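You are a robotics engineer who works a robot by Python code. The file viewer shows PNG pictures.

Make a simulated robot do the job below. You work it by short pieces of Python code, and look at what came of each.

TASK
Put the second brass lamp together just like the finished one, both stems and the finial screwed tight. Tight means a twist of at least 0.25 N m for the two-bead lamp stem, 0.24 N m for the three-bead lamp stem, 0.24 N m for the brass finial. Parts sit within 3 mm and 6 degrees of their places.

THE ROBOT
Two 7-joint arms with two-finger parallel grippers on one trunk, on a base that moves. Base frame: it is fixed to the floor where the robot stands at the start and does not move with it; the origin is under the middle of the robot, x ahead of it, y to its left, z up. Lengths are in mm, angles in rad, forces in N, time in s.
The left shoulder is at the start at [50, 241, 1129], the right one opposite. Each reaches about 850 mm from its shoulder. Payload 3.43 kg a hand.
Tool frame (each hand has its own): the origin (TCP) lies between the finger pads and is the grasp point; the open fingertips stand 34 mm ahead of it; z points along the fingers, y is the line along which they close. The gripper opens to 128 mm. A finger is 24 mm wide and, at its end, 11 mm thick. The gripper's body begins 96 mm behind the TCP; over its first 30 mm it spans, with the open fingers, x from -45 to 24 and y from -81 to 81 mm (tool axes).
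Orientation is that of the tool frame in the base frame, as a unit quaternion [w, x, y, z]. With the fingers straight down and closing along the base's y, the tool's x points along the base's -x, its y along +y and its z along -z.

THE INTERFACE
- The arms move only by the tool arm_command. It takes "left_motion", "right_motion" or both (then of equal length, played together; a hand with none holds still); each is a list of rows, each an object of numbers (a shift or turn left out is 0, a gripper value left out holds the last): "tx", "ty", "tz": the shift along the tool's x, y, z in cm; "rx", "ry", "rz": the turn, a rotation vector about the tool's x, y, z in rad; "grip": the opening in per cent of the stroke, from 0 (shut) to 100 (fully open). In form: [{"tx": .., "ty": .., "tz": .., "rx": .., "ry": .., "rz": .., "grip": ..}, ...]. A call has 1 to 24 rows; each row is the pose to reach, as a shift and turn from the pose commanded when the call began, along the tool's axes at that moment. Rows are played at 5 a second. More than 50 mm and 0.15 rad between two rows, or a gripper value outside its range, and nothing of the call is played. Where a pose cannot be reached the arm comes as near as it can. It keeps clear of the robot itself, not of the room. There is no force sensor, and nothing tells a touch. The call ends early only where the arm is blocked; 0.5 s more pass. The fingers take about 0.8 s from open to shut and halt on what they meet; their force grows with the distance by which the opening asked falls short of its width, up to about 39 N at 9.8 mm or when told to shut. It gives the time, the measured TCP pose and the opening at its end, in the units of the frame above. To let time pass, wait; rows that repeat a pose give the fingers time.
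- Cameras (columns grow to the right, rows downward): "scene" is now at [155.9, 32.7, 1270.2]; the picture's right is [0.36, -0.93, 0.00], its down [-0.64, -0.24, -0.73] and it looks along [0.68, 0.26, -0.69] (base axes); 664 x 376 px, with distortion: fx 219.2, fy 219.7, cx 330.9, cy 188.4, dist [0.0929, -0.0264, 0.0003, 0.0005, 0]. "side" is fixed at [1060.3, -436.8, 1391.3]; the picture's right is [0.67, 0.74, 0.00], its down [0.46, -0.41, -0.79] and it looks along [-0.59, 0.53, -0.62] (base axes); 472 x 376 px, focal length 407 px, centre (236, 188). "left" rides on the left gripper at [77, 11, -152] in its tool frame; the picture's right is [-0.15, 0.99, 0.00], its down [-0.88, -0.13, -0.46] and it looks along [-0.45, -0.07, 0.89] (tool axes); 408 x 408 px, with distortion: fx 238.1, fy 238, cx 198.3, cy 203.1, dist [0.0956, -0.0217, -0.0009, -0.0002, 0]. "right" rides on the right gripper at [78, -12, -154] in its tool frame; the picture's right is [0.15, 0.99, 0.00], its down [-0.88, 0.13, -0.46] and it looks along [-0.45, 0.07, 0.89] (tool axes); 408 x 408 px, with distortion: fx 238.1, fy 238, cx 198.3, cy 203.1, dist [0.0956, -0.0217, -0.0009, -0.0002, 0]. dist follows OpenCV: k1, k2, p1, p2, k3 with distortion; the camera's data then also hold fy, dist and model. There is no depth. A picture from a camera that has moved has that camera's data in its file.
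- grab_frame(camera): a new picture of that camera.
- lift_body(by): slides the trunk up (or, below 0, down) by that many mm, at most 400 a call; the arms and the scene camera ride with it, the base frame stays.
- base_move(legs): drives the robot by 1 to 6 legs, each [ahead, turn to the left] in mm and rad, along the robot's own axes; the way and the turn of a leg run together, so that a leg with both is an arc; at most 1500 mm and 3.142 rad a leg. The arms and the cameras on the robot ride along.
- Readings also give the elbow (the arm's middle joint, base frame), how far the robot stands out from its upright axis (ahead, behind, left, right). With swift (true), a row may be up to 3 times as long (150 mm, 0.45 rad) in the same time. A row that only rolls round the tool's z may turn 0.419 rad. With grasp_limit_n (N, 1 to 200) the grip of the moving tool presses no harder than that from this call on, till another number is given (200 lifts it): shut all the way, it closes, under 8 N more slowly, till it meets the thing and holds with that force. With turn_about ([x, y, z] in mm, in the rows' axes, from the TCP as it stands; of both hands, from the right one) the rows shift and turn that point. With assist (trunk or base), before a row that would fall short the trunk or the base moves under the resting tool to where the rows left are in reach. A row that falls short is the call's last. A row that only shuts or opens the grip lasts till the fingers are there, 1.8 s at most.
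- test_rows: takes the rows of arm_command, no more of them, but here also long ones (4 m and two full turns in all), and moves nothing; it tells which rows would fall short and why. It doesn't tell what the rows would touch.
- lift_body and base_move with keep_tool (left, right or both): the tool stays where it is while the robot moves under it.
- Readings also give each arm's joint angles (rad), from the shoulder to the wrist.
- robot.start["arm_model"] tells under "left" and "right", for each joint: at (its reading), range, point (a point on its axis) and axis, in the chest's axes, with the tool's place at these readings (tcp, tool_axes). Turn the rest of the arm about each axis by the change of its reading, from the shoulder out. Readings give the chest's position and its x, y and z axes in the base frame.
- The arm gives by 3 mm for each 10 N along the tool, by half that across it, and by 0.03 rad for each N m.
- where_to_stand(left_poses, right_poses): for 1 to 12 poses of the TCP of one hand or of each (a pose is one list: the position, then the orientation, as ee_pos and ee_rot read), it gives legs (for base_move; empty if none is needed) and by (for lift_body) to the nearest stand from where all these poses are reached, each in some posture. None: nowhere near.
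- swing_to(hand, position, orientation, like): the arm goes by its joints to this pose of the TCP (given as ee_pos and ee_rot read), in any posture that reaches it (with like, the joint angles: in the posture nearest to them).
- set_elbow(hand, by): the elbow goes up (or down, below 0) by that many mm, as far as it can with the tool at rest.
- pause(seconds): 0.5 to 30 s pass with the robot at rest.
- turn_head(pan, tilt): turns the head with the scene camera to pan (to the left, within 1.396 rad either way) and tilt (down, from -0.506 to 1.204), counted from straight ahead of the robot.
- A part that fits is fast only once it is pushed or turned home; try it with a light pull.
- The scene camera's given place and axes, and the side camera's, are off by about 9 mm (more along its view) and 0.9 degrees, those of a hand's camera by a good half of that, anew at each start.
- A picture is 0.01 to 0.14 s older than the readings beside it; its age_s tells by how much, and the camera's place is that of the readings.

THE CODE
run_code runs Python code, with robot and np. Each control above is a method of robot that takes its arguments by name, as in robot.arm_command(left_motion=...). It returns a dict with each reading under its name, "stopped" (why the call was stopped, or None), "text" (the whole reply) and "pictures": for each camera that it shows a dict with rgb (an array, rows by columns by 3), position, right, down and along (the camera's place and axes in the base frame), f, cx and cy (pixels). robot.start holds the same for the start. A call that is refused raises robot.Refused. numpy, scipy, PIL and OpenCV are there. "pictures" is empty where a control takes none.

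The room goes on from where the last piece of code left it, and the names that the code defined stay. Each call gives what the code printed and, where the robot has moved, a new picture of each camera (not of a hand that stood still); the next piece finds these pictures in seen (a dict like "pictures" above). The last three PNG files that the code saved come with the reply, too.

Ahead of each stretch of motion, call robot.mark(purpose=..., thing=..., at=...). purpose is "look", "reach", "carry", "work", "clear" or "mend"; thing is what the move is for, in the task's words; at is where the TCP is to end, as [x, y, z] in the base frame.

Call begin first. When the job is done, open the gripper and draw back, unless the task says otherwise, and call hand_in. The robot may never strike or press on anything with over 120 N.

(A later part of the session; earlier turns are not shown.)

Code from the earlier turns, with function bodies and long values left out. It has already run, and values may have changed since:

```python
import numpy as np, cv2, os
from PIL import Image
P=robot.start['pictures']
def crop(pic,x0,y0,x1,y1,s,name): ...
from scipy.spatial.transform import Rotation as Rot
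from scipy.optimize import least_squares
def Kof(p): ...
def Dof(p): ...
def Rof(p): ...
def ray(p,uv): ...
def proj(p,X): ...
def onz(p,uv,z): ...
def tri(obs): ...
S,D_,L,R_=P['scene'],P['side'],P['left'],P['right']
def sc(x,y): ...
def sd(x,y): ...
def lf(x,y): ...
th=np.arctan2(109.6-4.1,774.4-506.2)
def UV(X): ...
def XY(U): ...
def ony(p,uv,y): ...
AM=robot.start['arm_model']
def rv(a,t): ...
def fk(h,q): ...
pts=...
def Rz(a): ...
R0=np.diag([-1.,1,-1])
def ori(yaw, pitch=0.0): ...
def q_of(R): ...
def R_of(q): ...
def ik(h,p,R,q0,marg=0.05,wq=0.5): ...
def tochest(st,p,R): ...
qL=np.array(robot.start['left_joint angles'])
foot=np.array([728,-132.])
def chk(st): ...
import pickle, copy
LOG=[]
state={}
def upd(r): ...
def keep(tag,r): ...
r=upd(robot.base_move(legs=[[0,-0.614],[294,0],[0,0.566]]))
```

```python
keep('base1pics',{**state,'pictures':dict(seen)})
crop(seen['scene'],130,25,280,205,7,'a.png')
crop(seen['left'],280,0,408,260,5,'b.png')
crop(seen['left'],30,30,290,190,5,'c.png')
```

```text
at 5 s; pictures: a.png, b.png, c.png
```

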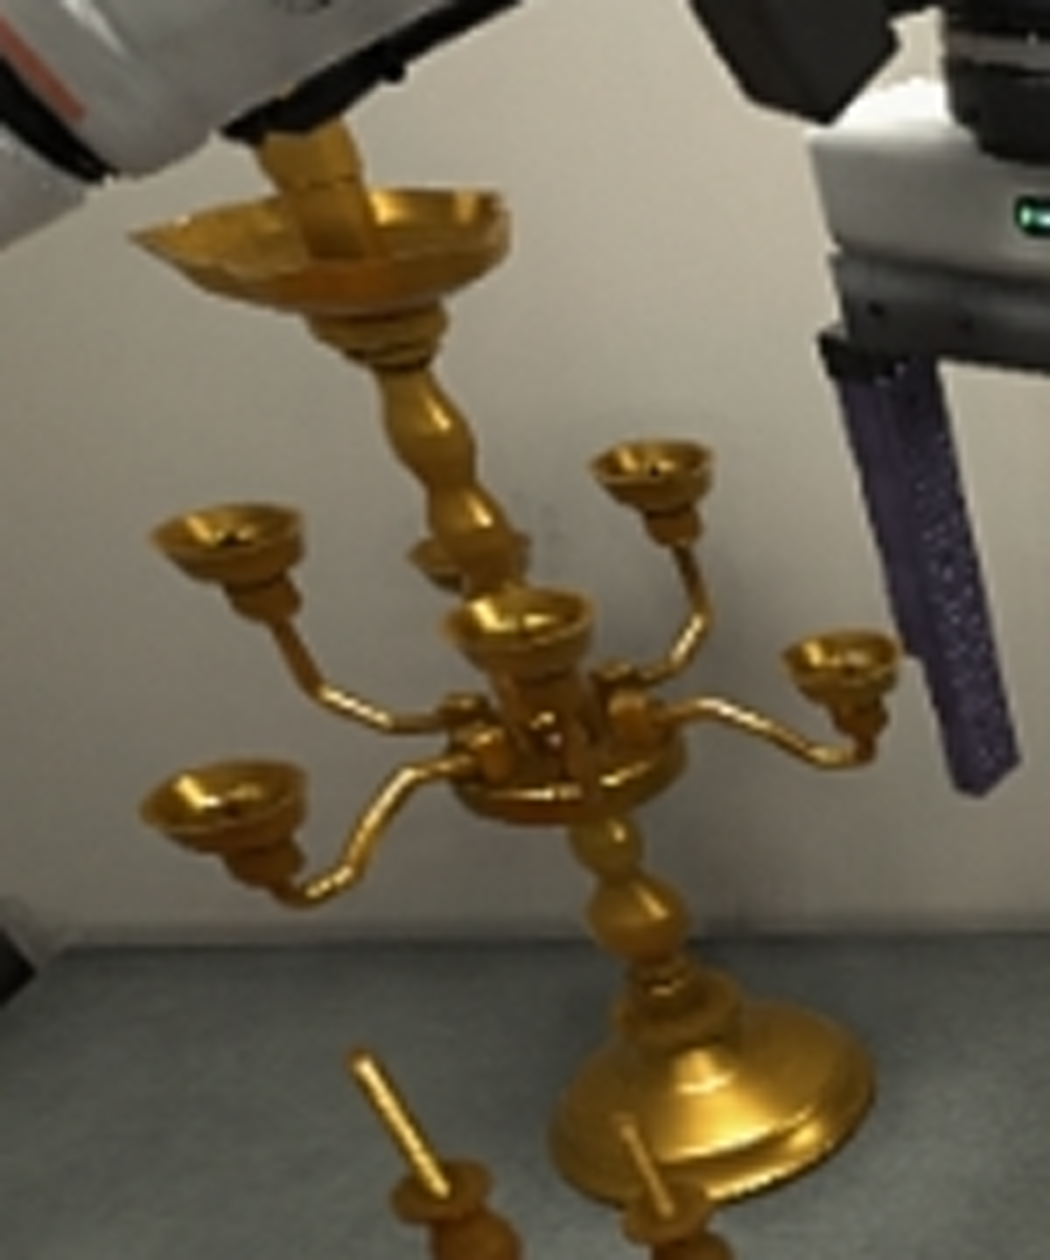

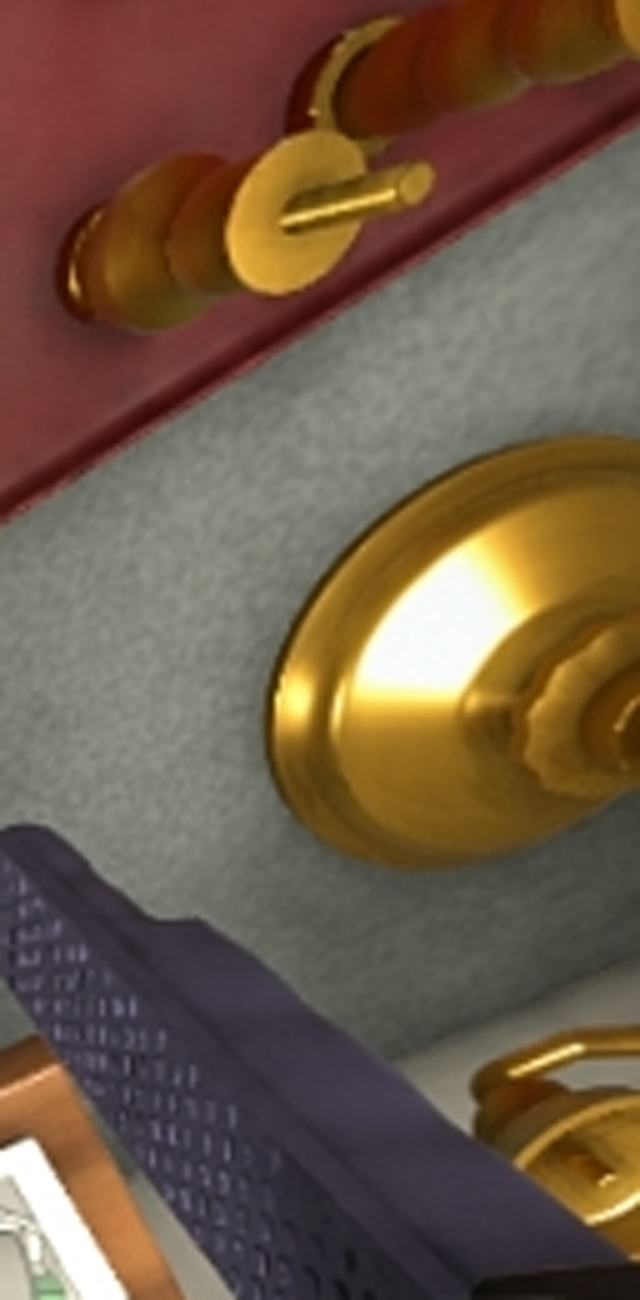

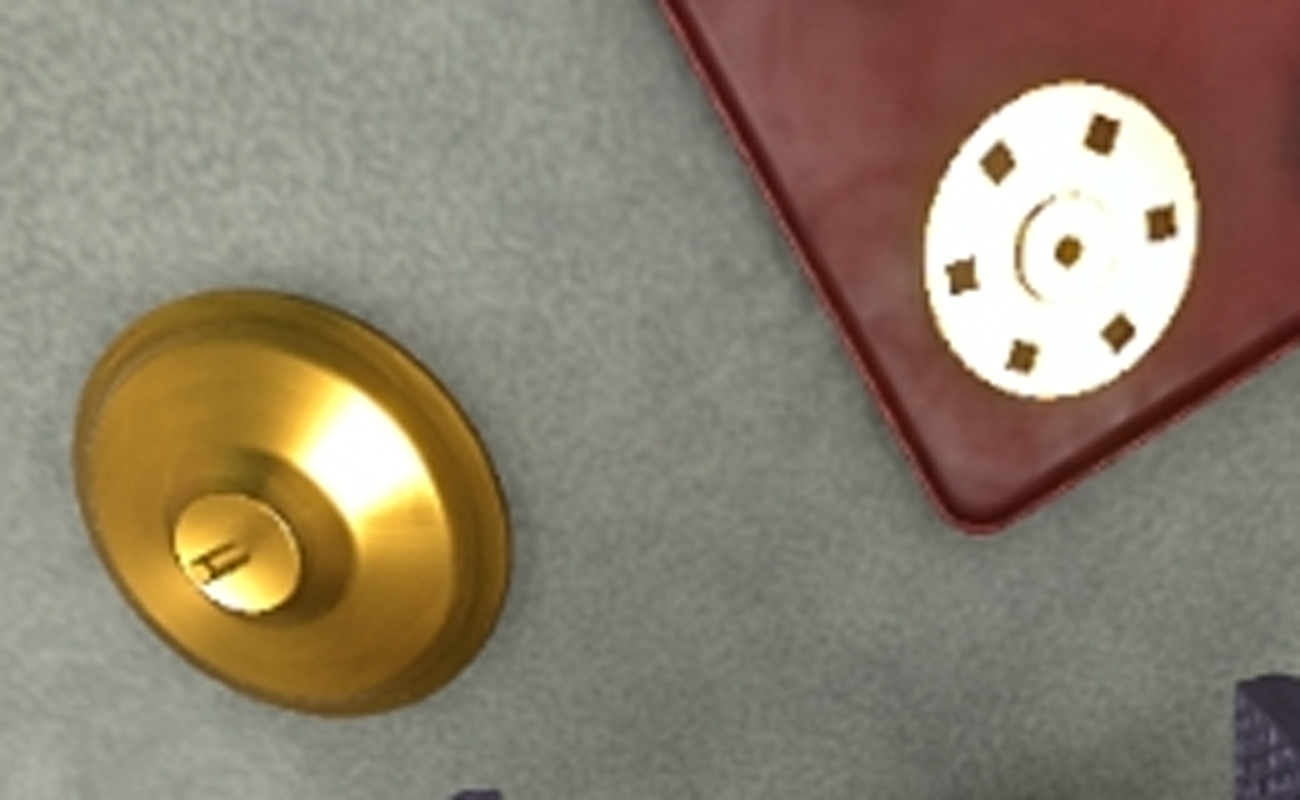

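```python
from scipy.spatial.transform import Slerp
from scipy.interpolate import CubicSpline, PchipInterpolator
def meas(h): return np.array(state[h+'_ee_pos'],float),R_of(state[h+'_ee_rot'])
CMD={h:meas(h) for h in ('left','right')}
GRIP={'left':100.,'right':100.}
def rows_from(h,poses,grips=None):
    p0,Rc=CMD[h]; rows=[]; prev=np.zeros(3)
    for i,(p,R) in enumerate(poses):
        t=Rc.T@(np.array(p)-p0)/10; w=Rot.from_matrix(Rc.T@R).as_rotvec(); n=np.linalg.norm(w)
        if n>1e-6:
            c=[w/n*(n+2*np.pi*k) for k in (-2,-1,0,1)]; w=min(c,key=lambda v:np.linalg.norm(v-prev))
        prev=w
        row=dict(tx=t[0],ty=t[1],tz=t[2],rx=w[0],ry=w[1],rz=w[2])
        if grips is not None and grips[i] is not None: row['grip']=float(np.clip(grips[i],0,100))
        rows.append({k:round(float(v),5) for k,v in row.items()})
    return rows
def path(h,wps,step=45.,astep=0.14,n=None,start=None,rad=40.):
    """wps: list of (pos,R); rounded polyline, eased at both ends"""
    W=[start or CMD[h]]+[(np.array(p,float),R) for p,R in wps]
    dense=[]
    for (pa,Ra),(pb,Rb) in zip(W[:-1],W[1:]):
        w=Rot.from_matrix(Ra.T@Rb).as_rotvec()
        c=max(np.linalg.norm(pb-pa)/step,np.linalg.norm(w)/astep); m=max(2,int(np.ceil(c*30)))
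        for s in np.arange(m)/m: dense.append((pa+(pb-pa)*s,Ra@Rot.from_rotvec(w*s).as_matrix()))
    dense.append(W[-1])
    Pp=np.array([d[0] for d in dense]); Rr=[d[1] for d in dense]
    k=int(30*rad/step/2)
    if k>0 and len(W)>2:
        Q=Pp.copy()
        for i in range(len(Pp)):
            kk=min(k,i,len(Pp)-1-i); Q[i]=Pp[i-kk:i+kk+1].mean(0)
        Pp=Q
    cost=np.r_[0,np.cumsum([max(np.linalg.norm(Pp[i+1]-Pp[i])/step,np.linalg.norm(Rot.from_matrix(Rr[i].T@Rr[i+1]).as_rotvec())/astep,1e-6) for i in range(len(Pp)-1)])]
    T=cost[-1]
    N=n or max(2,int(np.ceil(T+1.0)))
    v=np.ones(N); 
    if N>=3: v[0]=.6; v[-1]=.4
    s=np.cumsum(v)/v.sum()*T
    out=[]
    for x in s:
        i=min(np.searchsorted(cost,x,side='right')-1,len(cost)-2); f=np.clip((x-cost[i])/(cost[i+1]-cost[i]),0,1)
        out.append((Pp[i]+(Pp[i+1]-Pp[i])*f,Rr[i]@Rot.from_rotvec(Rot.from_matrix(Rr[i].T@Rr[i+1]).as_rotvec()*f).as_matrix()))
    out[-1]=W[-1]
    return out
def g_(mm): return mm/128*100
def play(h,poses,grip=None,tag='',test=False,**kw):
    """grip: None, a number in mm (ramped over the way) or a list in mm"""
    if grip is None: gs=None
    elif np.ndim(grip)==0: gs=list(GRIP[h]+(g_(grip)-GRIP[h])*np.minimum(1,np.arange(1,len(poses)+1)/max(1,len(poses)*0.7)))
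    else: gs=[None if g is None else g_(g) for g in grip]
    if test:
        idx=list(range(len(poses))) if len(poses)<=24 else list(np.linspace(0,len(poses)-1,24).round().astype(int))
        r=robot.test_rows(**{h+'_motion':rows_from(h,[poses[i] for i in idx])}); print(len(poses),r['text']); return r
    nch=int(np.ceil(len(poses)/24)); sz=int(np.ceil(len(poses)/nch))
    for a in range(0,len(poses),sz):
        ps=poses[a:a+sz]; g=None if gs is None else gs[a:a+sz]
        r=upd(robot.arm_command(**{h+'_motion':rows_from(h,ps,g)},**kw))
        CMD[h]=(np.array(ps[-1][0],float),ps[-1][1])
        if g is not None and any(x is not None for x in g): GRIP[h]=[x for x in g if x is not None][-1]
        if r['stopped']: print('STOPPED',r['stopped'],r['text']); break
    i=keep(tag,r); rep(h,i)
    return r
def rep(h,i=None):
    p,R=meas(h); print('[%s]'%i,h,'t',state['time_s'],'pos',p,'err',p-CMD[h][0],'rot err(base,mrad)',1000*Rot.from_matrix(R@CMD[h][1].T).as_rotvec(),'open',state[h+'_opening'],'q',state[h+'_joint angles'],'chest',state['chest position'])
def stand():
    c=state['chest position']; a=state['chest axes'][0]; return (c[0],c[1],np.arctan2(a[1],a[0]),c[2])
def iktrack(h,poses,q=None,show=True):
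    q=np.array(state[h+'_joint angles']) if q is None else q
    for p,R in poses:
        q,e=ik(h,*tochest(stand(),p,R),q)
        if show or e>0.5: print(np.round(p),np.round(q,2),round(e,1))
    return q
FL=np.array([816,378.])
yaw=0.35; d=np.array([np.cos(yaw),np.sin(yaw)])
look=(np.r_[FL-150*d,1105],ori(yaw,0.93))
ps=path('left',[([690,190,1095],ori(0.18,0.5)),look])
iktrack('left',ps); play('left',ps,test=True)
for k,o in {'bowl tip':[(seen['scene'],(130+135/7,25+238/7)),(D_,(380+515/7,20+212/7))],'hi cup':[(seen['scene'],(130+518/7,25+612/7)),(D_,np.array([380+328/7,20+600/7]))]}.items(): print(k,tri(o))
```

```text
[ 748.   82. 1062.] [ 1.87  0.77 -1.47  1.51 -1.42  1.85 -2.34] 0.0
[ 732.  111. 1071.] [ 1.89  0.92 -1.45  1.69 -1.48  1.81 -2.28] 0.0
[ 717.  140. 1080.] [ 1.92  1.06 -1.43  1.85 -1.53  1.78 -2.23] 0.0
[ 701.  169. 1089.] [ 1.94  1.2  -1.4   1.98 -1.59  1.75 -2.2 ] 0.0
[ 689.  201. 1096.] [ 1.95  1.33 -1.38  2.09 -1.66  1.71 -2.21] 0.0
[ 685.  238. 1098.] [ 1.95  1.47 -1.38  2.16 -1.76  1.64 -2.24] 0.0
[ 681.  275. 1101.] [ 1.95  1.6  -1.39  2.21 -1.86  1.55 -2.28] 0.0
[ 677.  312. 1104.] [ 1.94  1.73 -1.41  2.24 -1.96  1.43 -2.32] 0.0
[ 675.  327. 1105.] [ 1.94  1.78 -1.43  2.25 -2.    1.37 -2.33] 0.0
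9 every row is in reach
bowl tip (array([ 765.72,  382.06, 1130.58]), [array([3.2, 4.2]), array([ 1.6, -4.2])])
hi cup (array([ 775.22,  313.32, 1035.03]), [array([0.2, 0.3]), array([ 0.2, -0.4])])
at 5 s; pictures: scene, side
```

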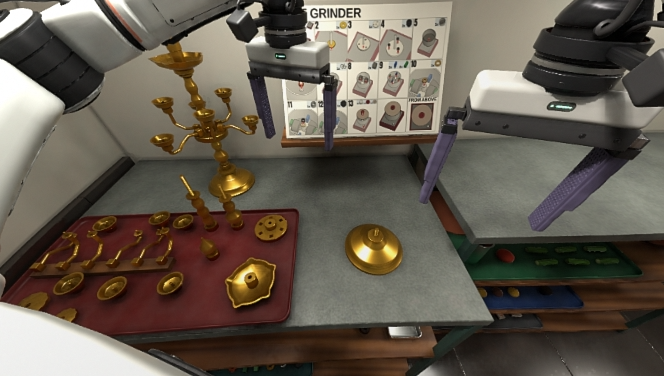

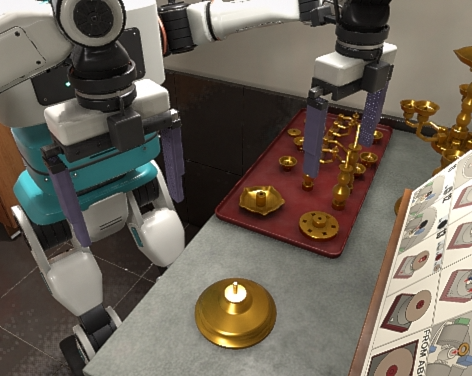

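```python
robot.mark(purpose='look',thing='finished brass lamp',at=list(look[0]))
r=play('left',ps,tag='look')
print(r['text']); print({k:(v['age_s']) for k,v in r['pictures'].items()})
```

```text
[3] left t 7.9 pos [ 673.9  326.8 1106.2] err [-1.19  0.23  1.2 ] rot err(base,mrad) [ 0.99  1.97 -3.09] open 128.2 q [1.983, 1.785, -1.461, 2.253, -1.997, 1.386, -2.335] chest [233.5, -160.1, 1128.6]
time_s: 7.9
left_ee_pos: [673.9, 326.8, 1106.2]
left_ee_rot: [0.441, -0.154, 0.881, 0.078]
left_opening: 128.2
left_joint angles: [1.983, 1.785, -1.461, 2.253, -1.997, 1.386, -2.335]
left_elbow: [257.2, 386.2, 1111.7]
right_ee_pos: [660.9, -264.0, 1057.7]
right_ee_rot: [0.0, 0.018, 1.0, 0.0]
right_opening: 128.2
right_joint angles: [1.758, 0.435, -1.279, 1.656, -1.358, 1.92, -1.855]
right_elbow: [552.6, -525.2, 1188.9]
left joints allow a turn about the tool's z of: [0.698, -5.411]
trunk travel left (down, up): [-300.0, 101.0]
robot x, y, heading: [235.4, -156.8, -0.035]
stands out: [483.0, 280.0, 609.0, 420.0]
chest position: [233.5, -160.1, 1128.6]
chest axes: [[0.9994, -0.0345, -0.0001], [0.0345, 0.9994, 0.0], [0.0001, 0.0, 1.0]]
head pan, tilt: [0.365, 0.756]
{}
at 8 s; pictures: scene, left, side
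```

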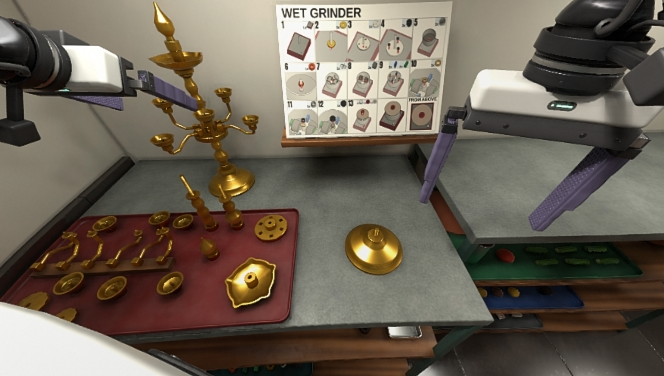

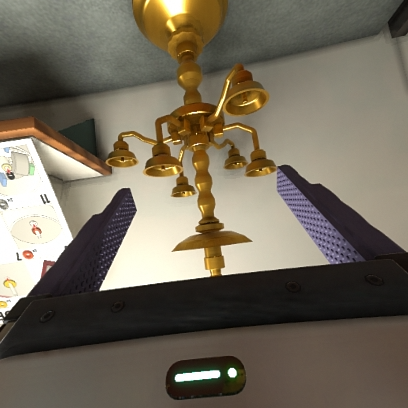

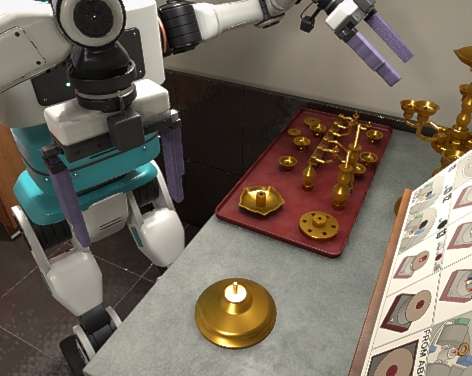

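```python
PICS={}
def snap(name,cam='left',n=4):
    ims=[];ps=[]
    for i in range(n):
        r=robot.grab_frame(camera=cam); p=r['pictures'][cam]; ims.append(p['rgb'].astype(np.float32)); ps.append(p); upd(r)
    p=dict(ps[-1]); p['rgb']=np.clip(np.mean(ims,0)+.5,0,255).astype(np.uint8); p['state']=copy.deepcopy(state); p['cam']=cam
    p['spread']=np.ptp([x['position'] for x in ps],axis=0)
    PICS[name]=p; return p
PICS['L0']=dict(P['left'],state=LOG[0][1],cam='left'); PICS['S0']=dict(P['scene'],state=LOG[0][1],cam='scene'); PICS['R0']=dict(P['right'],state=LOG[0][1],cam='right'); PICS['D0']=dict(P['side'],cam='side')
for a,b in (('L1','left'),('S1','scene'),('R1','right')): PICS[a]=dict(LOG[2][2][b],state=LOG[2][1],cam=b)
p=snap('L2'); print(p['spread'],state['time_s']); snap('S2','scene'); snap('D2','side')
def rect(p,O,ex,ey,xr,yr,s,grid=10,lab=True,gain=1.0):
    xs=np.arange(xr[0],xr[1],1/s)+.5/s; ys=np.arange(yr[1],yr[0],-1/s)-.5/s
    X,Y=np.meshgrid(xs,ys); W=np.array(O,float)+X[...,None]*np.array(ex)+Y[...,None]*np.array(ey)
    Xc=(W-p['position'])@Rof(p); x=Xc[...,0]/Xc[...,2]; y=Xc[...,1]/Xc[...,2]; k1,k2,p1,p2,_=Dof(p); r2=x*x+y*y; c=1+k1*r2+k2*r2*r2
    u=p['f']*(x*c+2*p1*x*y+p2*(r2+2*x*x))+p['cx']; v=p.get('fy',p['f'])*(y*c+p1*(r2+2*y*y)+2*p2*x*y)+p['cy']
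    im=cv2.remap(p['rgb'],u.astype(np.float32),v.astype(np.float32),cv2.INTER_CUBIC)
    if gain!=1: im=(255*(im/255.)**(1/gain)).astype(np.uint8)
    if grid:
        for gx in np.arange(np.ceil(xr[0]/grid)*grid,xr[1],grid):
            c_=int(round((gx-xr[0])*s))
            cv2.line(im,(c_,0),(c_,7),(0,255,255),1)
            if lab: cv2.putText(im,'%g'%gx,(c_-10,19),0,.35,(0,255,255),1)
            for gy in np.arange(np.ceil(yr[0]/grid)*grid,yr[1],grid):
                r_=int(round((yr[1]-gy)*s))
                if 0<=r_<im.shape[0] and c_<im.shape[1]: im[max(0,r_-1):r_+1,max(0,c_-1):c_+1]=(0,255,255)
        for gy in np.arange(np.ceil(yr[0]/grid)*grid,yr[1],grid):
            r_=int(round((yr[1]-gy)*s)); cv2.line(im,(0,r_),(7,r_),(0,255,255),1)
            if lab: cv2.putText(im,'%g'%gy,(9,r_+4),0,.35,(0,255,255),1)
    return im
def sidev(p,xy,xr,zr,s,**k):
    d=np.array(xy[:2])-p['position'][:2]; d/=np.linalg.norm(d)
    return rect(p,[xy[0],xy[1],0],[d[1],-d[0],0],[0,0,1],xr,zr,s,**k)
def topv(p,c,z,half,s,**k):
    return rect(p,[0,0,z],[1,0,0],[0,1,0],(c[0]-half,c[0]+half),(c[1]-half,c[1]+half),s,**k)
def save(im,n):
    if isinstance(im,list):
        H=max(i.shape[0] for i in im); im=np.hstack([np.pad(i,((0,H-i.shape[0]),(0,4),(0,0))) for i in im])
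    Image.fromarray(im).save(n)
save(sidev(p,FL,(-150,150),(740,1200),3,grid=20,gain=1.3),'a.png')
save([sidev(p,FL,(-70,70),(1060,1190),6,gain=1.3),sidev(p,FL,(-60,60),(780,910),6,gain=1.3)],'b.png')
save([topv(PICS['S0'],(375,418),765,45,5),topv(PICS['S0'],(369,512),765,45,5),topv(PICS['L0'],(375,418),765,45,5)],'c.png')
```

```text
[0. 0. 0.] 7.9
at 8 s; pictures: a.png, b.png, c.png
```

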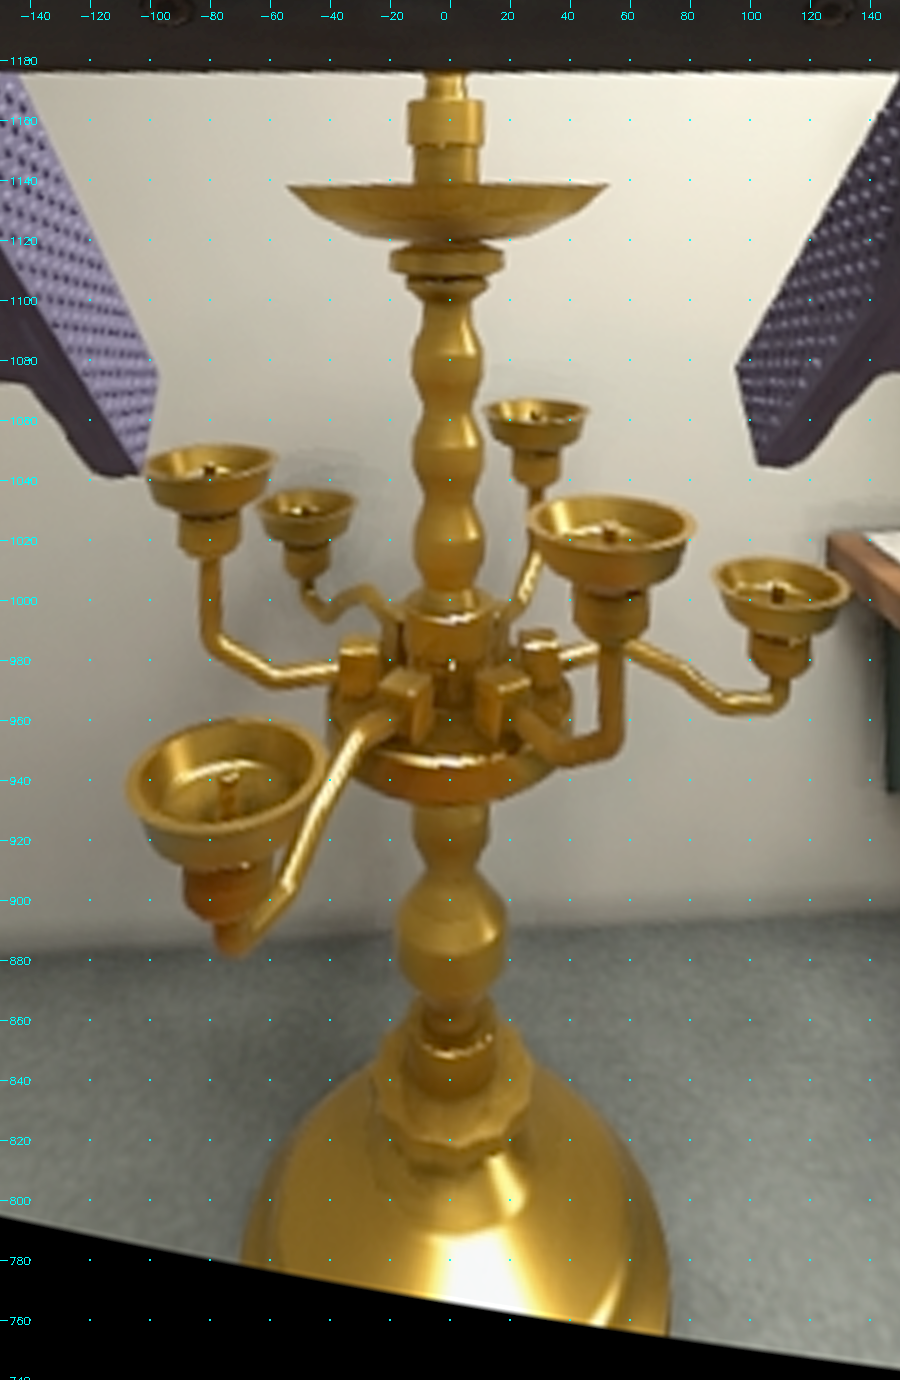

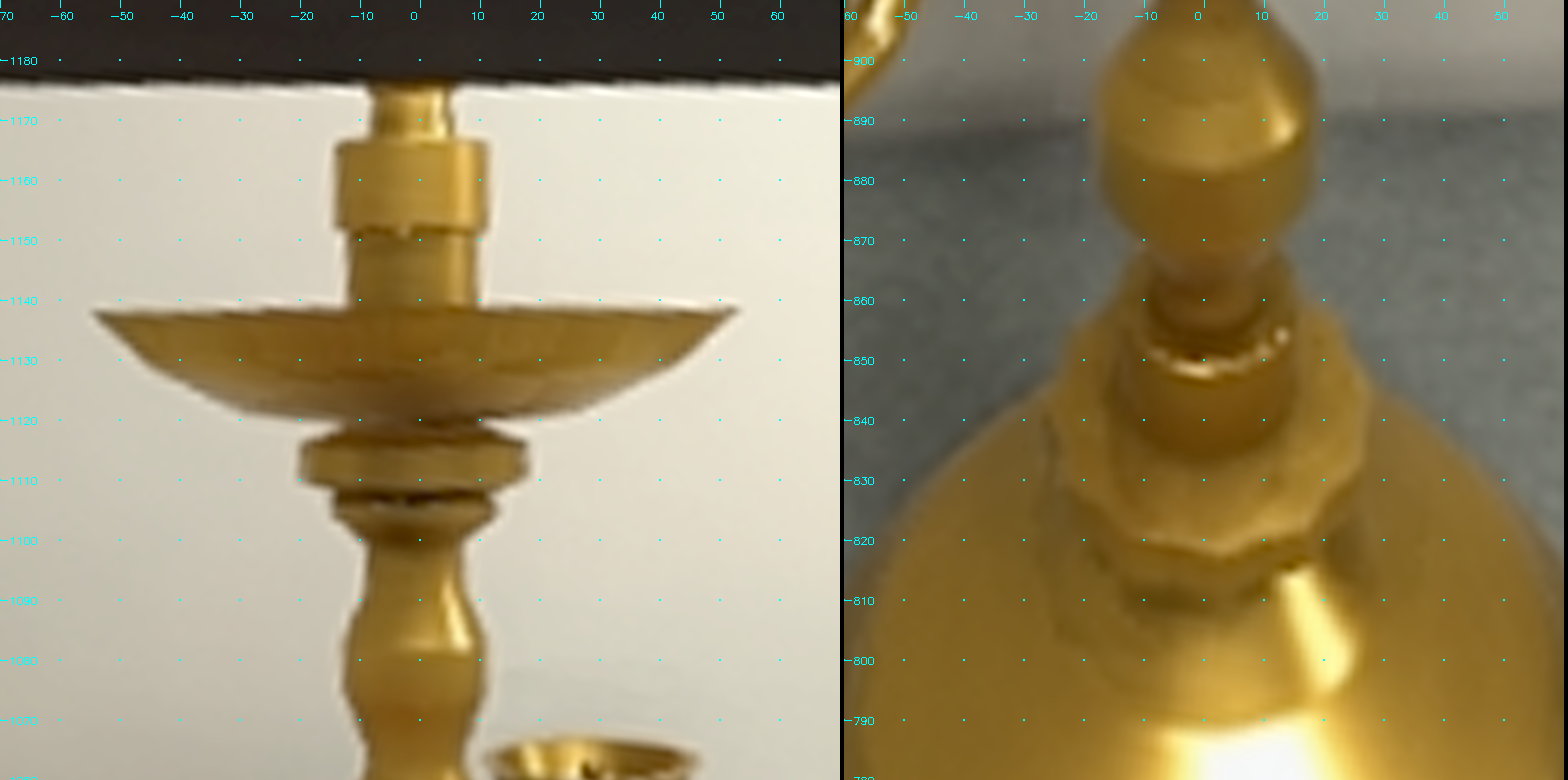

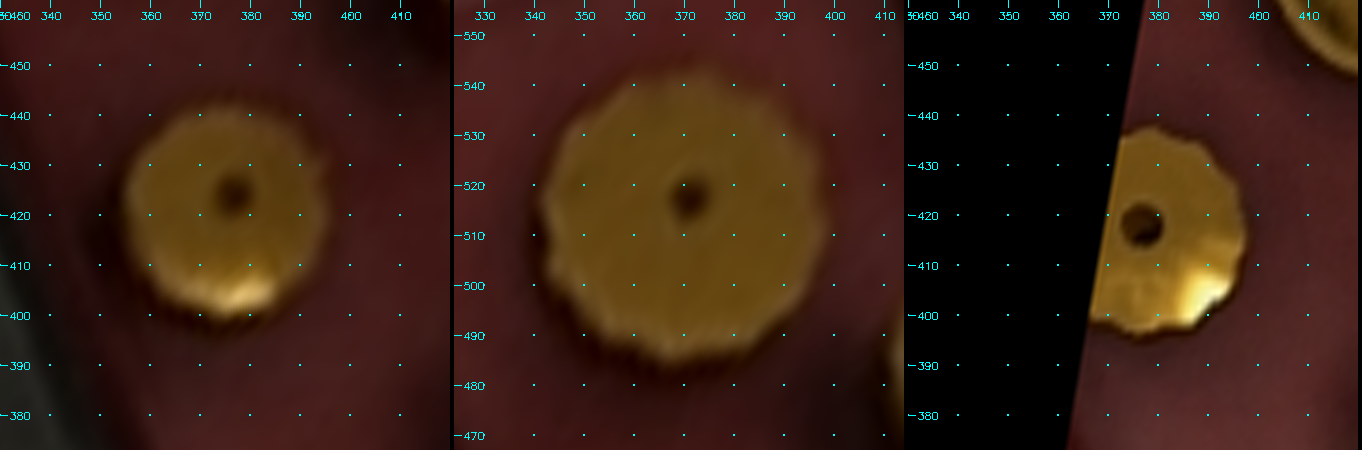

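```python
for n in ('L0','L1','L2'):
    p=PICS[n]; s=p['state']; Rt=R_of(s['left_ee_rot']); print(n,Rt.T@(p['position']-s['left_ee_pos']),(Rt.T@Rof(p)).T.round(4).tolist())
p=PICS['L2']
crop(p,60,150,160,300,8,'a1.png'); crop(p,260,150,360,300,8,'a2.png')
save([np.array(Image.open('a1.png')),np.array(Image.open('a2.png'))],'a.png')
p=PICS['L2']; s=p['state']; Rt=R_of(s['left_ee_rot']); pt=np.array(s['left_ee_pos'])
save([rect(p,pt+Rt[:,1]*y,Rt[:,0],-Rt[:,2],(-40,40),(-50,80),6,gain=1.5) for y in (-64.1,64.1)],'b.png')
cups0={'A':(488,265),'B':(445,370),'C':(426,465),'D':(625,371),'E':(618,443),'F':(561,557)}
save([topv(PICS['L0'],c,783,30,4) for c in cups0.values()],'c.png')
```

```text
L0 [  78.48   10.36 -151.9 ] [[-0.1459, 0.9893, -0.0001], [-0.8804, -0.1299, -0.456], [-0.4511, -0.0665, 0.89]]
L1 [  77.03    9.14 -152.2 ] [[-0.1475, 0.9891, 0.0008], [-0.881, -0.1311, -0.4547], [-0.4496, -0.0678, 0.8906]]
L2 [  78.62   11.65 -152.8 ] [[-0.1457, 0.9893, -0.0008], [-0.8804, -0.13, -0.456], [-0.4512, -0.0658, 0.89]]
at 8 s; pictures: a.png, b.png, c.png
```

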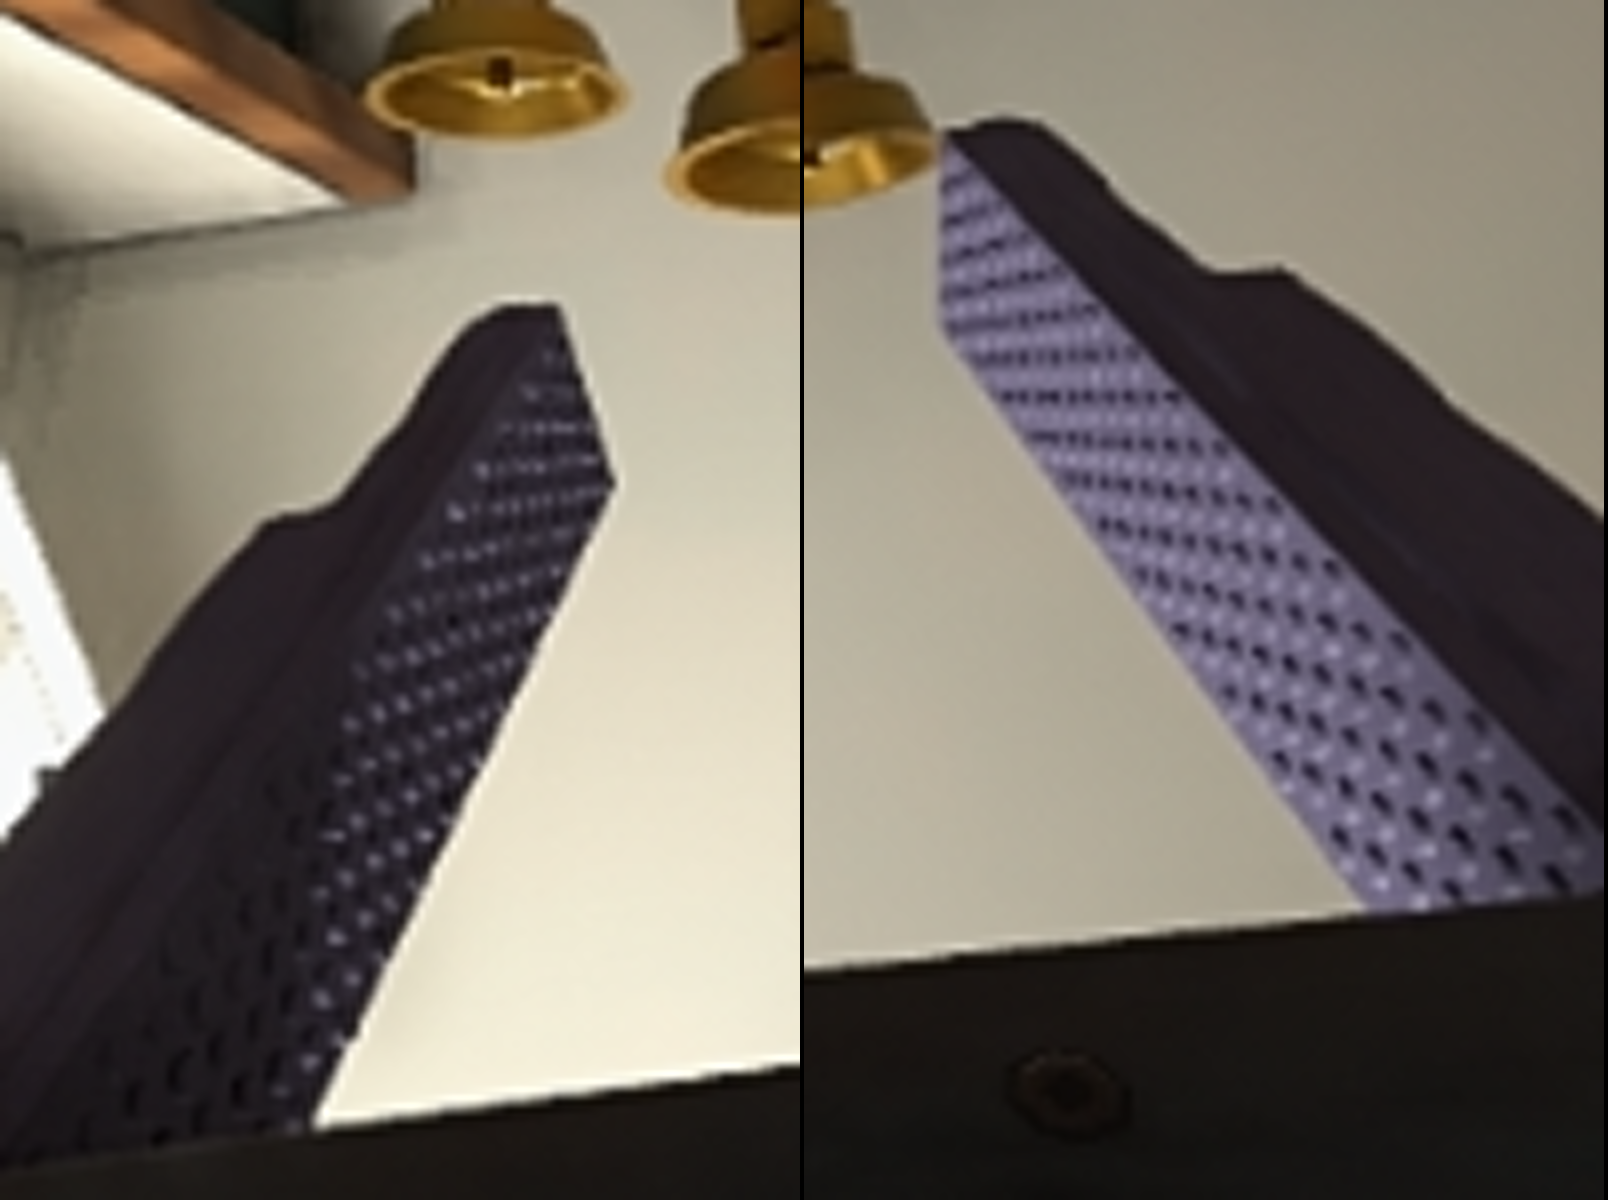

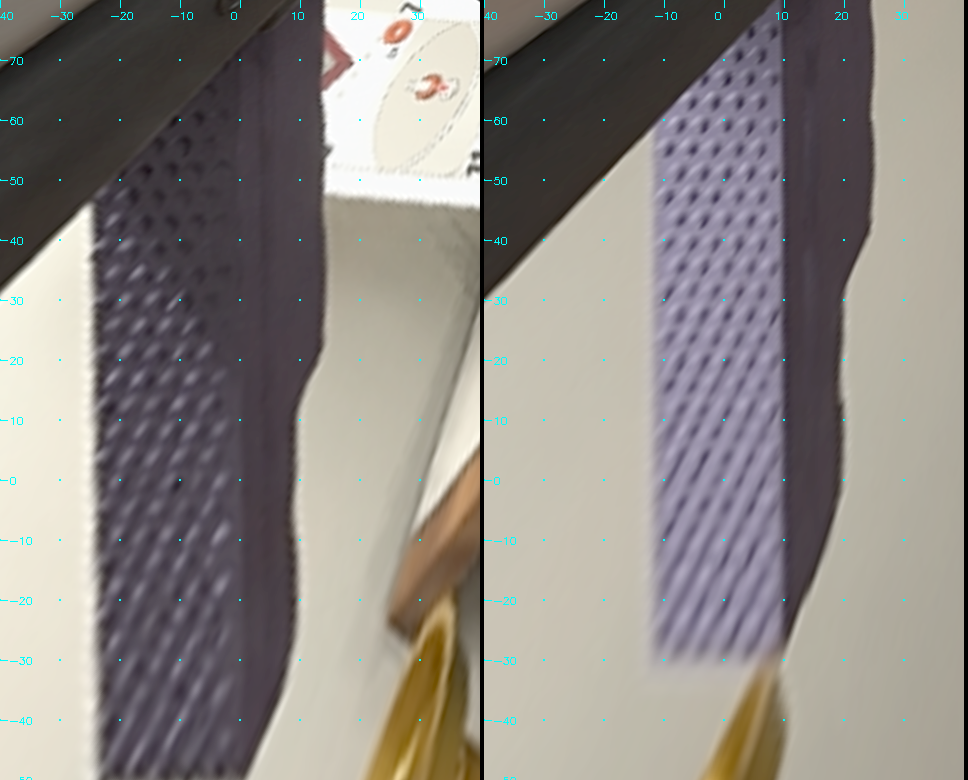

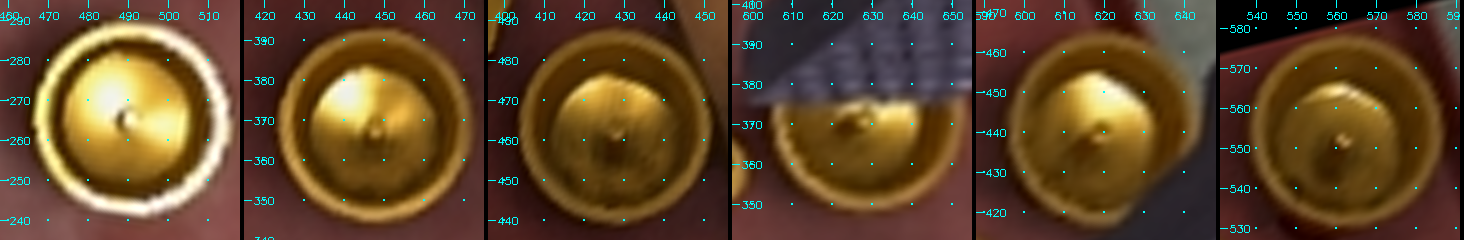

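```python
from scipy.ndimage import map_coordinates, gaussian_filter
def edgepts(im,a,b,n=12,w=2.5):
    a=np.array(a,float);b=np.array(b,float);d=(b-a)/np.linalg.norm(b-a);nn=np.array([-d[1],d[0]]);out=[]
    ts=np.arange(-w,w+.01,.1)
    for s in np.linspace(0,1,n):
        c=a+(b-a)*s; pr=0
        for o in (-1,-.5,0,.5,1):
            q=c+o*d+ts[:,None]*nn
            pr=pr+np.stack([map_coordinates(im[...,k].astype(float),[q[:,1],q[:,0]],order=3) for k in range(3)],1)
        g=np.linalg.norm(np.gradient(pr,axis=0),axis=1); g=np.clip(g-0.5*g.max(),0,None)
        out.append(c+nn*(g@ts)/g.sum())
    return np.array(out)
im=PICS['L2']['rgb']
def a1(x,y): return np.array([60+(x+.5)/8-.5,150+(y+.5)/8-.5])
def a2(x,y): return np.array([260+(x-804+.5)/8-.5,150+(y+.5)/8-.5])
E={'Lfar':edgepts(im,a1(605,510),a1(325,1100)),'Ltip':edgepts(im,a1(564,325),a1(609,465),6),
   'Rfar':edgepts(im,a2(957,343),a2(1355,890)),'Rtip':edgepts(im,a2(940,200),a2(939,305),6),'Rnear':edgepts(im,a2(975,160),a2(1580,800)),
   'body':edgepts(im,(105,290.0),(322,266.0),14,4)}
Rm0=np.array([[-0.1464,0.9892,0],[-0.8801,-0.1302,-0.4565],[-0.4516,-0.0668,0.8897]]).T; u,s,vt=np.linalg.svd(Rm0); Rm0=u@vt
tm0=np.array([77.5,10.6,-152.2])
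def mount(x): return tm0+x[:3], Rot.from_rotvec(x[3:6]/1000).as_matrix()@Rm0
def toolcam(x):
    t,R=mount(x); p=PICS['L2']; return dict(position=t,right=R[:,0],down=R[:,1],along=R[:,2],f=p['f'],fy=p['fy'],cx=p['cx'],cy=p['cy'],dist=p['dist'])
def lineres(c,uv,P0,dv):
    n=np.cross(np.array(P0,float)-c['position'],dv); n/=np.linalg.norm(n); return ray(c,uv)@n*238
def fingres(x,hw=12.,zb=-96.,hy=64.1,zt=34.):
    c=toolcam(x)
    return np.r_[lineres(c,E['Lfar'],[-hw,-hy,0],[0,0,1]),lineres(c,E['Rfar'],[-hw,hy,0],[0,0,1]),lineres(c,E['Rnear'],[hw,hy,0],[0,0,1]),
      lineres(c,E['Ltip'],[0,-hy,zt],[1,0,0]),lineres(c,E['Rtip'],[0,hy,zt],[1,0,0]),lineres(c,E['body'],[20,0,zb],[0,1,0])]
s=least_squares(lambda x:np.r_[fingres(x,x[6],x[7])/.2,x[:3]/4,x[3:6]/8,(x[6]-12)/.3],np.r_[np.zeros(6),12,-96])
print(s.x,np.sqrt(np.diag(np.linalg.inv(s.jac.T@s.jac)))); print(fingres(s.x,s.x[6],s.x[7]))
XM=s.x[:6].copy()
```

```text
[  9.14  -3.03  -8.16  -5.54  -5.84   4.91  11.37 -92.34] [0.24 0.36 0.22 1.09 1.67 1.62 0.05 0.24]
[ 0.1   0.    0.11  0.13 -0.11 -0.01  0.11  0.04  0.   -0.   -0.04 -0.   -0.33 -0.21 -0.26 -0.27  0.57  0.07  0.83 -0.33 -0.35  0.2   0.79 -0.36
  0.14  0.03  0.06  0.14  0.1   0.05  0.04  0.09 -0.14 -0.02 -0.05 -0.42 -0.01 -0.06 -0.03  0.02 -0.07 -0.13 -0.09 -0.02 -0.07 -0.08 -0.04 -0.09
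 -0.13 -0.06  0.1   0.09 -0.19  0.04 -0.22 -0.18 -0.04  0.19  0.11  0.06  0.11  0.1 ]
at 8 s; pictures: none, as the robot has not moved
```

```python
def elbowtrack(h,poses):
    q=np.array(state[h+'_joint angles']); st=stand()
    for p,R in poses:
        q,e=ik(h,*tochest(st,p,R),q); pts=fk(h,q)[2]
        el=Rz(st[2])@pts[3]+[st[0],st[1],st[3]]
        print(np.round(p),np.round(q,2),round(e,1),'elbow uv',np.round(UV(el)))
    return q
# wall trim: planes from two views
def plane(p,a,b):
    n=np.cross(ray(p,a),ray(p,b)); n/=np.linalg.norm(n); return n,n@p['position']
n1,d1=plane(PICS['S0'],sc(270,335),sc(0,680)); n2,d2=plane(PICS['D0'],sd(30,213),sd(880,395))
for u in (400,700,1000):
    print('wall trim',UV(np.linalg.solve(np.array([n1,n2,[np.cos(th),np.sin(th),0]]),[d1,d2,u])))
tgt=(np.array([371,513,890.]),ori(2.2))
ps=path('left',[([520,440,1030],ori(1.2,0.35)),tgt])
elbowtrack('left',ps); play('left',ps,test=True)
```

```text
wall trim [400.   477.53 768.71]
wall trim [700.   469.19 770.71]
wall trim [1000.    460.85  772.7 ]
[ 662.  336. 1099.] [ 1.98  1.79 -1.45  2.25 -1.99  1.45 -2.29] 0.0 elbow uv [ 381.  266. 1111.]
[ 641.  351. 1089.] [ 1.98  1.81 -1.44  2.24 -1.96  1.55 -2.22] 0.0 elbow uv [ 377.  267. 1110.]
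[ 620.  367. 1079.] [ 1.98  1.82 -1.42  2.22 -1.93  1.64 -2.17] 0.0 elbow uv [ 373.  268. 1109.]
[ 599.  382. 1068.] [ 1.98  1.83 -1.42  2.18 -1.91  1.73 -2.11] 0.0 elbow uv [ 369.  269. 1107.]
[ 578.  397. 1058.] [ 1.97  1.85 -1.41  2.14 -1.89  1.8  -2.06] 0.0 elbow uv [ 365.  270. 1106.]
[ 557.  413. 1048.] [ 1.96  1.86 -1.41  2.09 -1.87  1.87 -2.02] 0.0 elbow uv [ 361.  271. 1105.]
[ 536.  428. 1038.] [ 1.95  1.87 -1.41  2.03 -1.85  1.93 -1.99] 0.0 elbow uv [ 356.  271. 1105.]
[ 516.  442. 1026.] [ 1.91  1.9  -1.4   1.98 -1.83  1.96 -1.94] 0.0 elbow uv [ 348.  273. 1105.]
[ 496.  452. 1007.] [ 1.9   1.96 -1.43  1.96 -1.82  1.94 -1.86] 0.0 elbow uv [ 331.  275. 1099.]
[476. 461. 989.] [ 1.9   2.02 -1.47  1.94 -1.82  1.92 -1.79] 0.0 elbow uv [ 314.  275. 1093.]
[457. 471. 971.] [ 1.91  2.07 -1.5   1.91 -1.81  1.9  -1.73] 0.0 elbow uv [ 299.  275. 1087.]
[437. 480. 952.] [ 1.91  2.12 -1.54  1.87 -1.81  1.88 -1.67] 0.0 elbow uv [ 285.  273. 1081.]
[418. 490. 934.] [ 1.92  2.16 -1.57  1.82 -1.81  1.86 -1.62] 0.0 elbow uv [ 272.  271. 1075.]
[398. 500. 916.] [ 1.93  2.2  -1.61  1.76 -1.8   1.83 -1.57] 0.0 elbow uv [ 261.  269. 1069.]
[379. 509. 897.] [ 1.95  2.24 -1.64  1.69 -1.79  1.81 -1.53] 0.0 elbow uv [ 253.  267. 1063.]
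[371. 513. 890.] [ 1.95  2.25 -1.65  1.66 -1.79  1.81 -1.51] 0.0 elbow uv [ 250.  266. 1060.]
16 every row is in reach
at 8 s; pictures: scene, side
```

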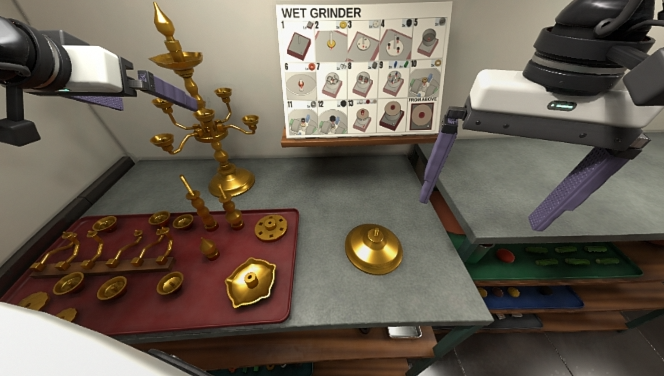

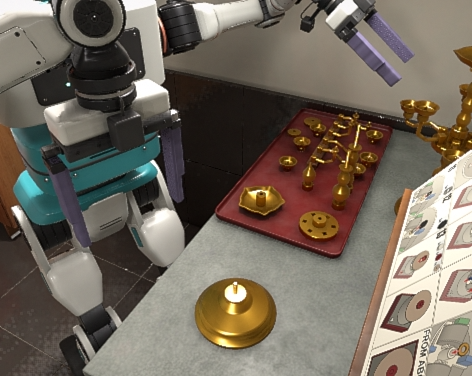

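```python
ps=path('left',[([520,440,1020],ori(1.2,0.45)),tgt])
robot.mark(purpose='reach',thing='large scalloped disc',at=[371,513,795])
r=play('left',ps,grip=72,tag='above disc')
p=snap('L3'); snap('S3','scene',2); snap('D3','side',2)
s=p['state']; Rt=R_of(s['left_ee_rot']); print(Rt.T@(p['position']-s['left_ee_pos']),(Rt.T@Rof(p)).T.round(4).tolist())
crop(p,0,0,408,300,4,'a.png')
```

```text
[4] left t 11.6 pos [373.3 513.  889.8] err [ 2.3  0.  -0.2] rot err(base,mrad) [-7.16 -0.84  1.78] open 71.8 q [1.74, 2.241, -1.634, 1.663, -1.665, 1.651, -1.482] chest [233.5, -158.8, 1135.9]
[  77.38   14.76 -151.67] [[-0.1466, 0.9892, 0.0021], [-0.8791, -0.1293, -0.4588], [-0.4536, -0.0691, 0.8885]]
at 12 s; pictures: scene, left, side, a.png
```

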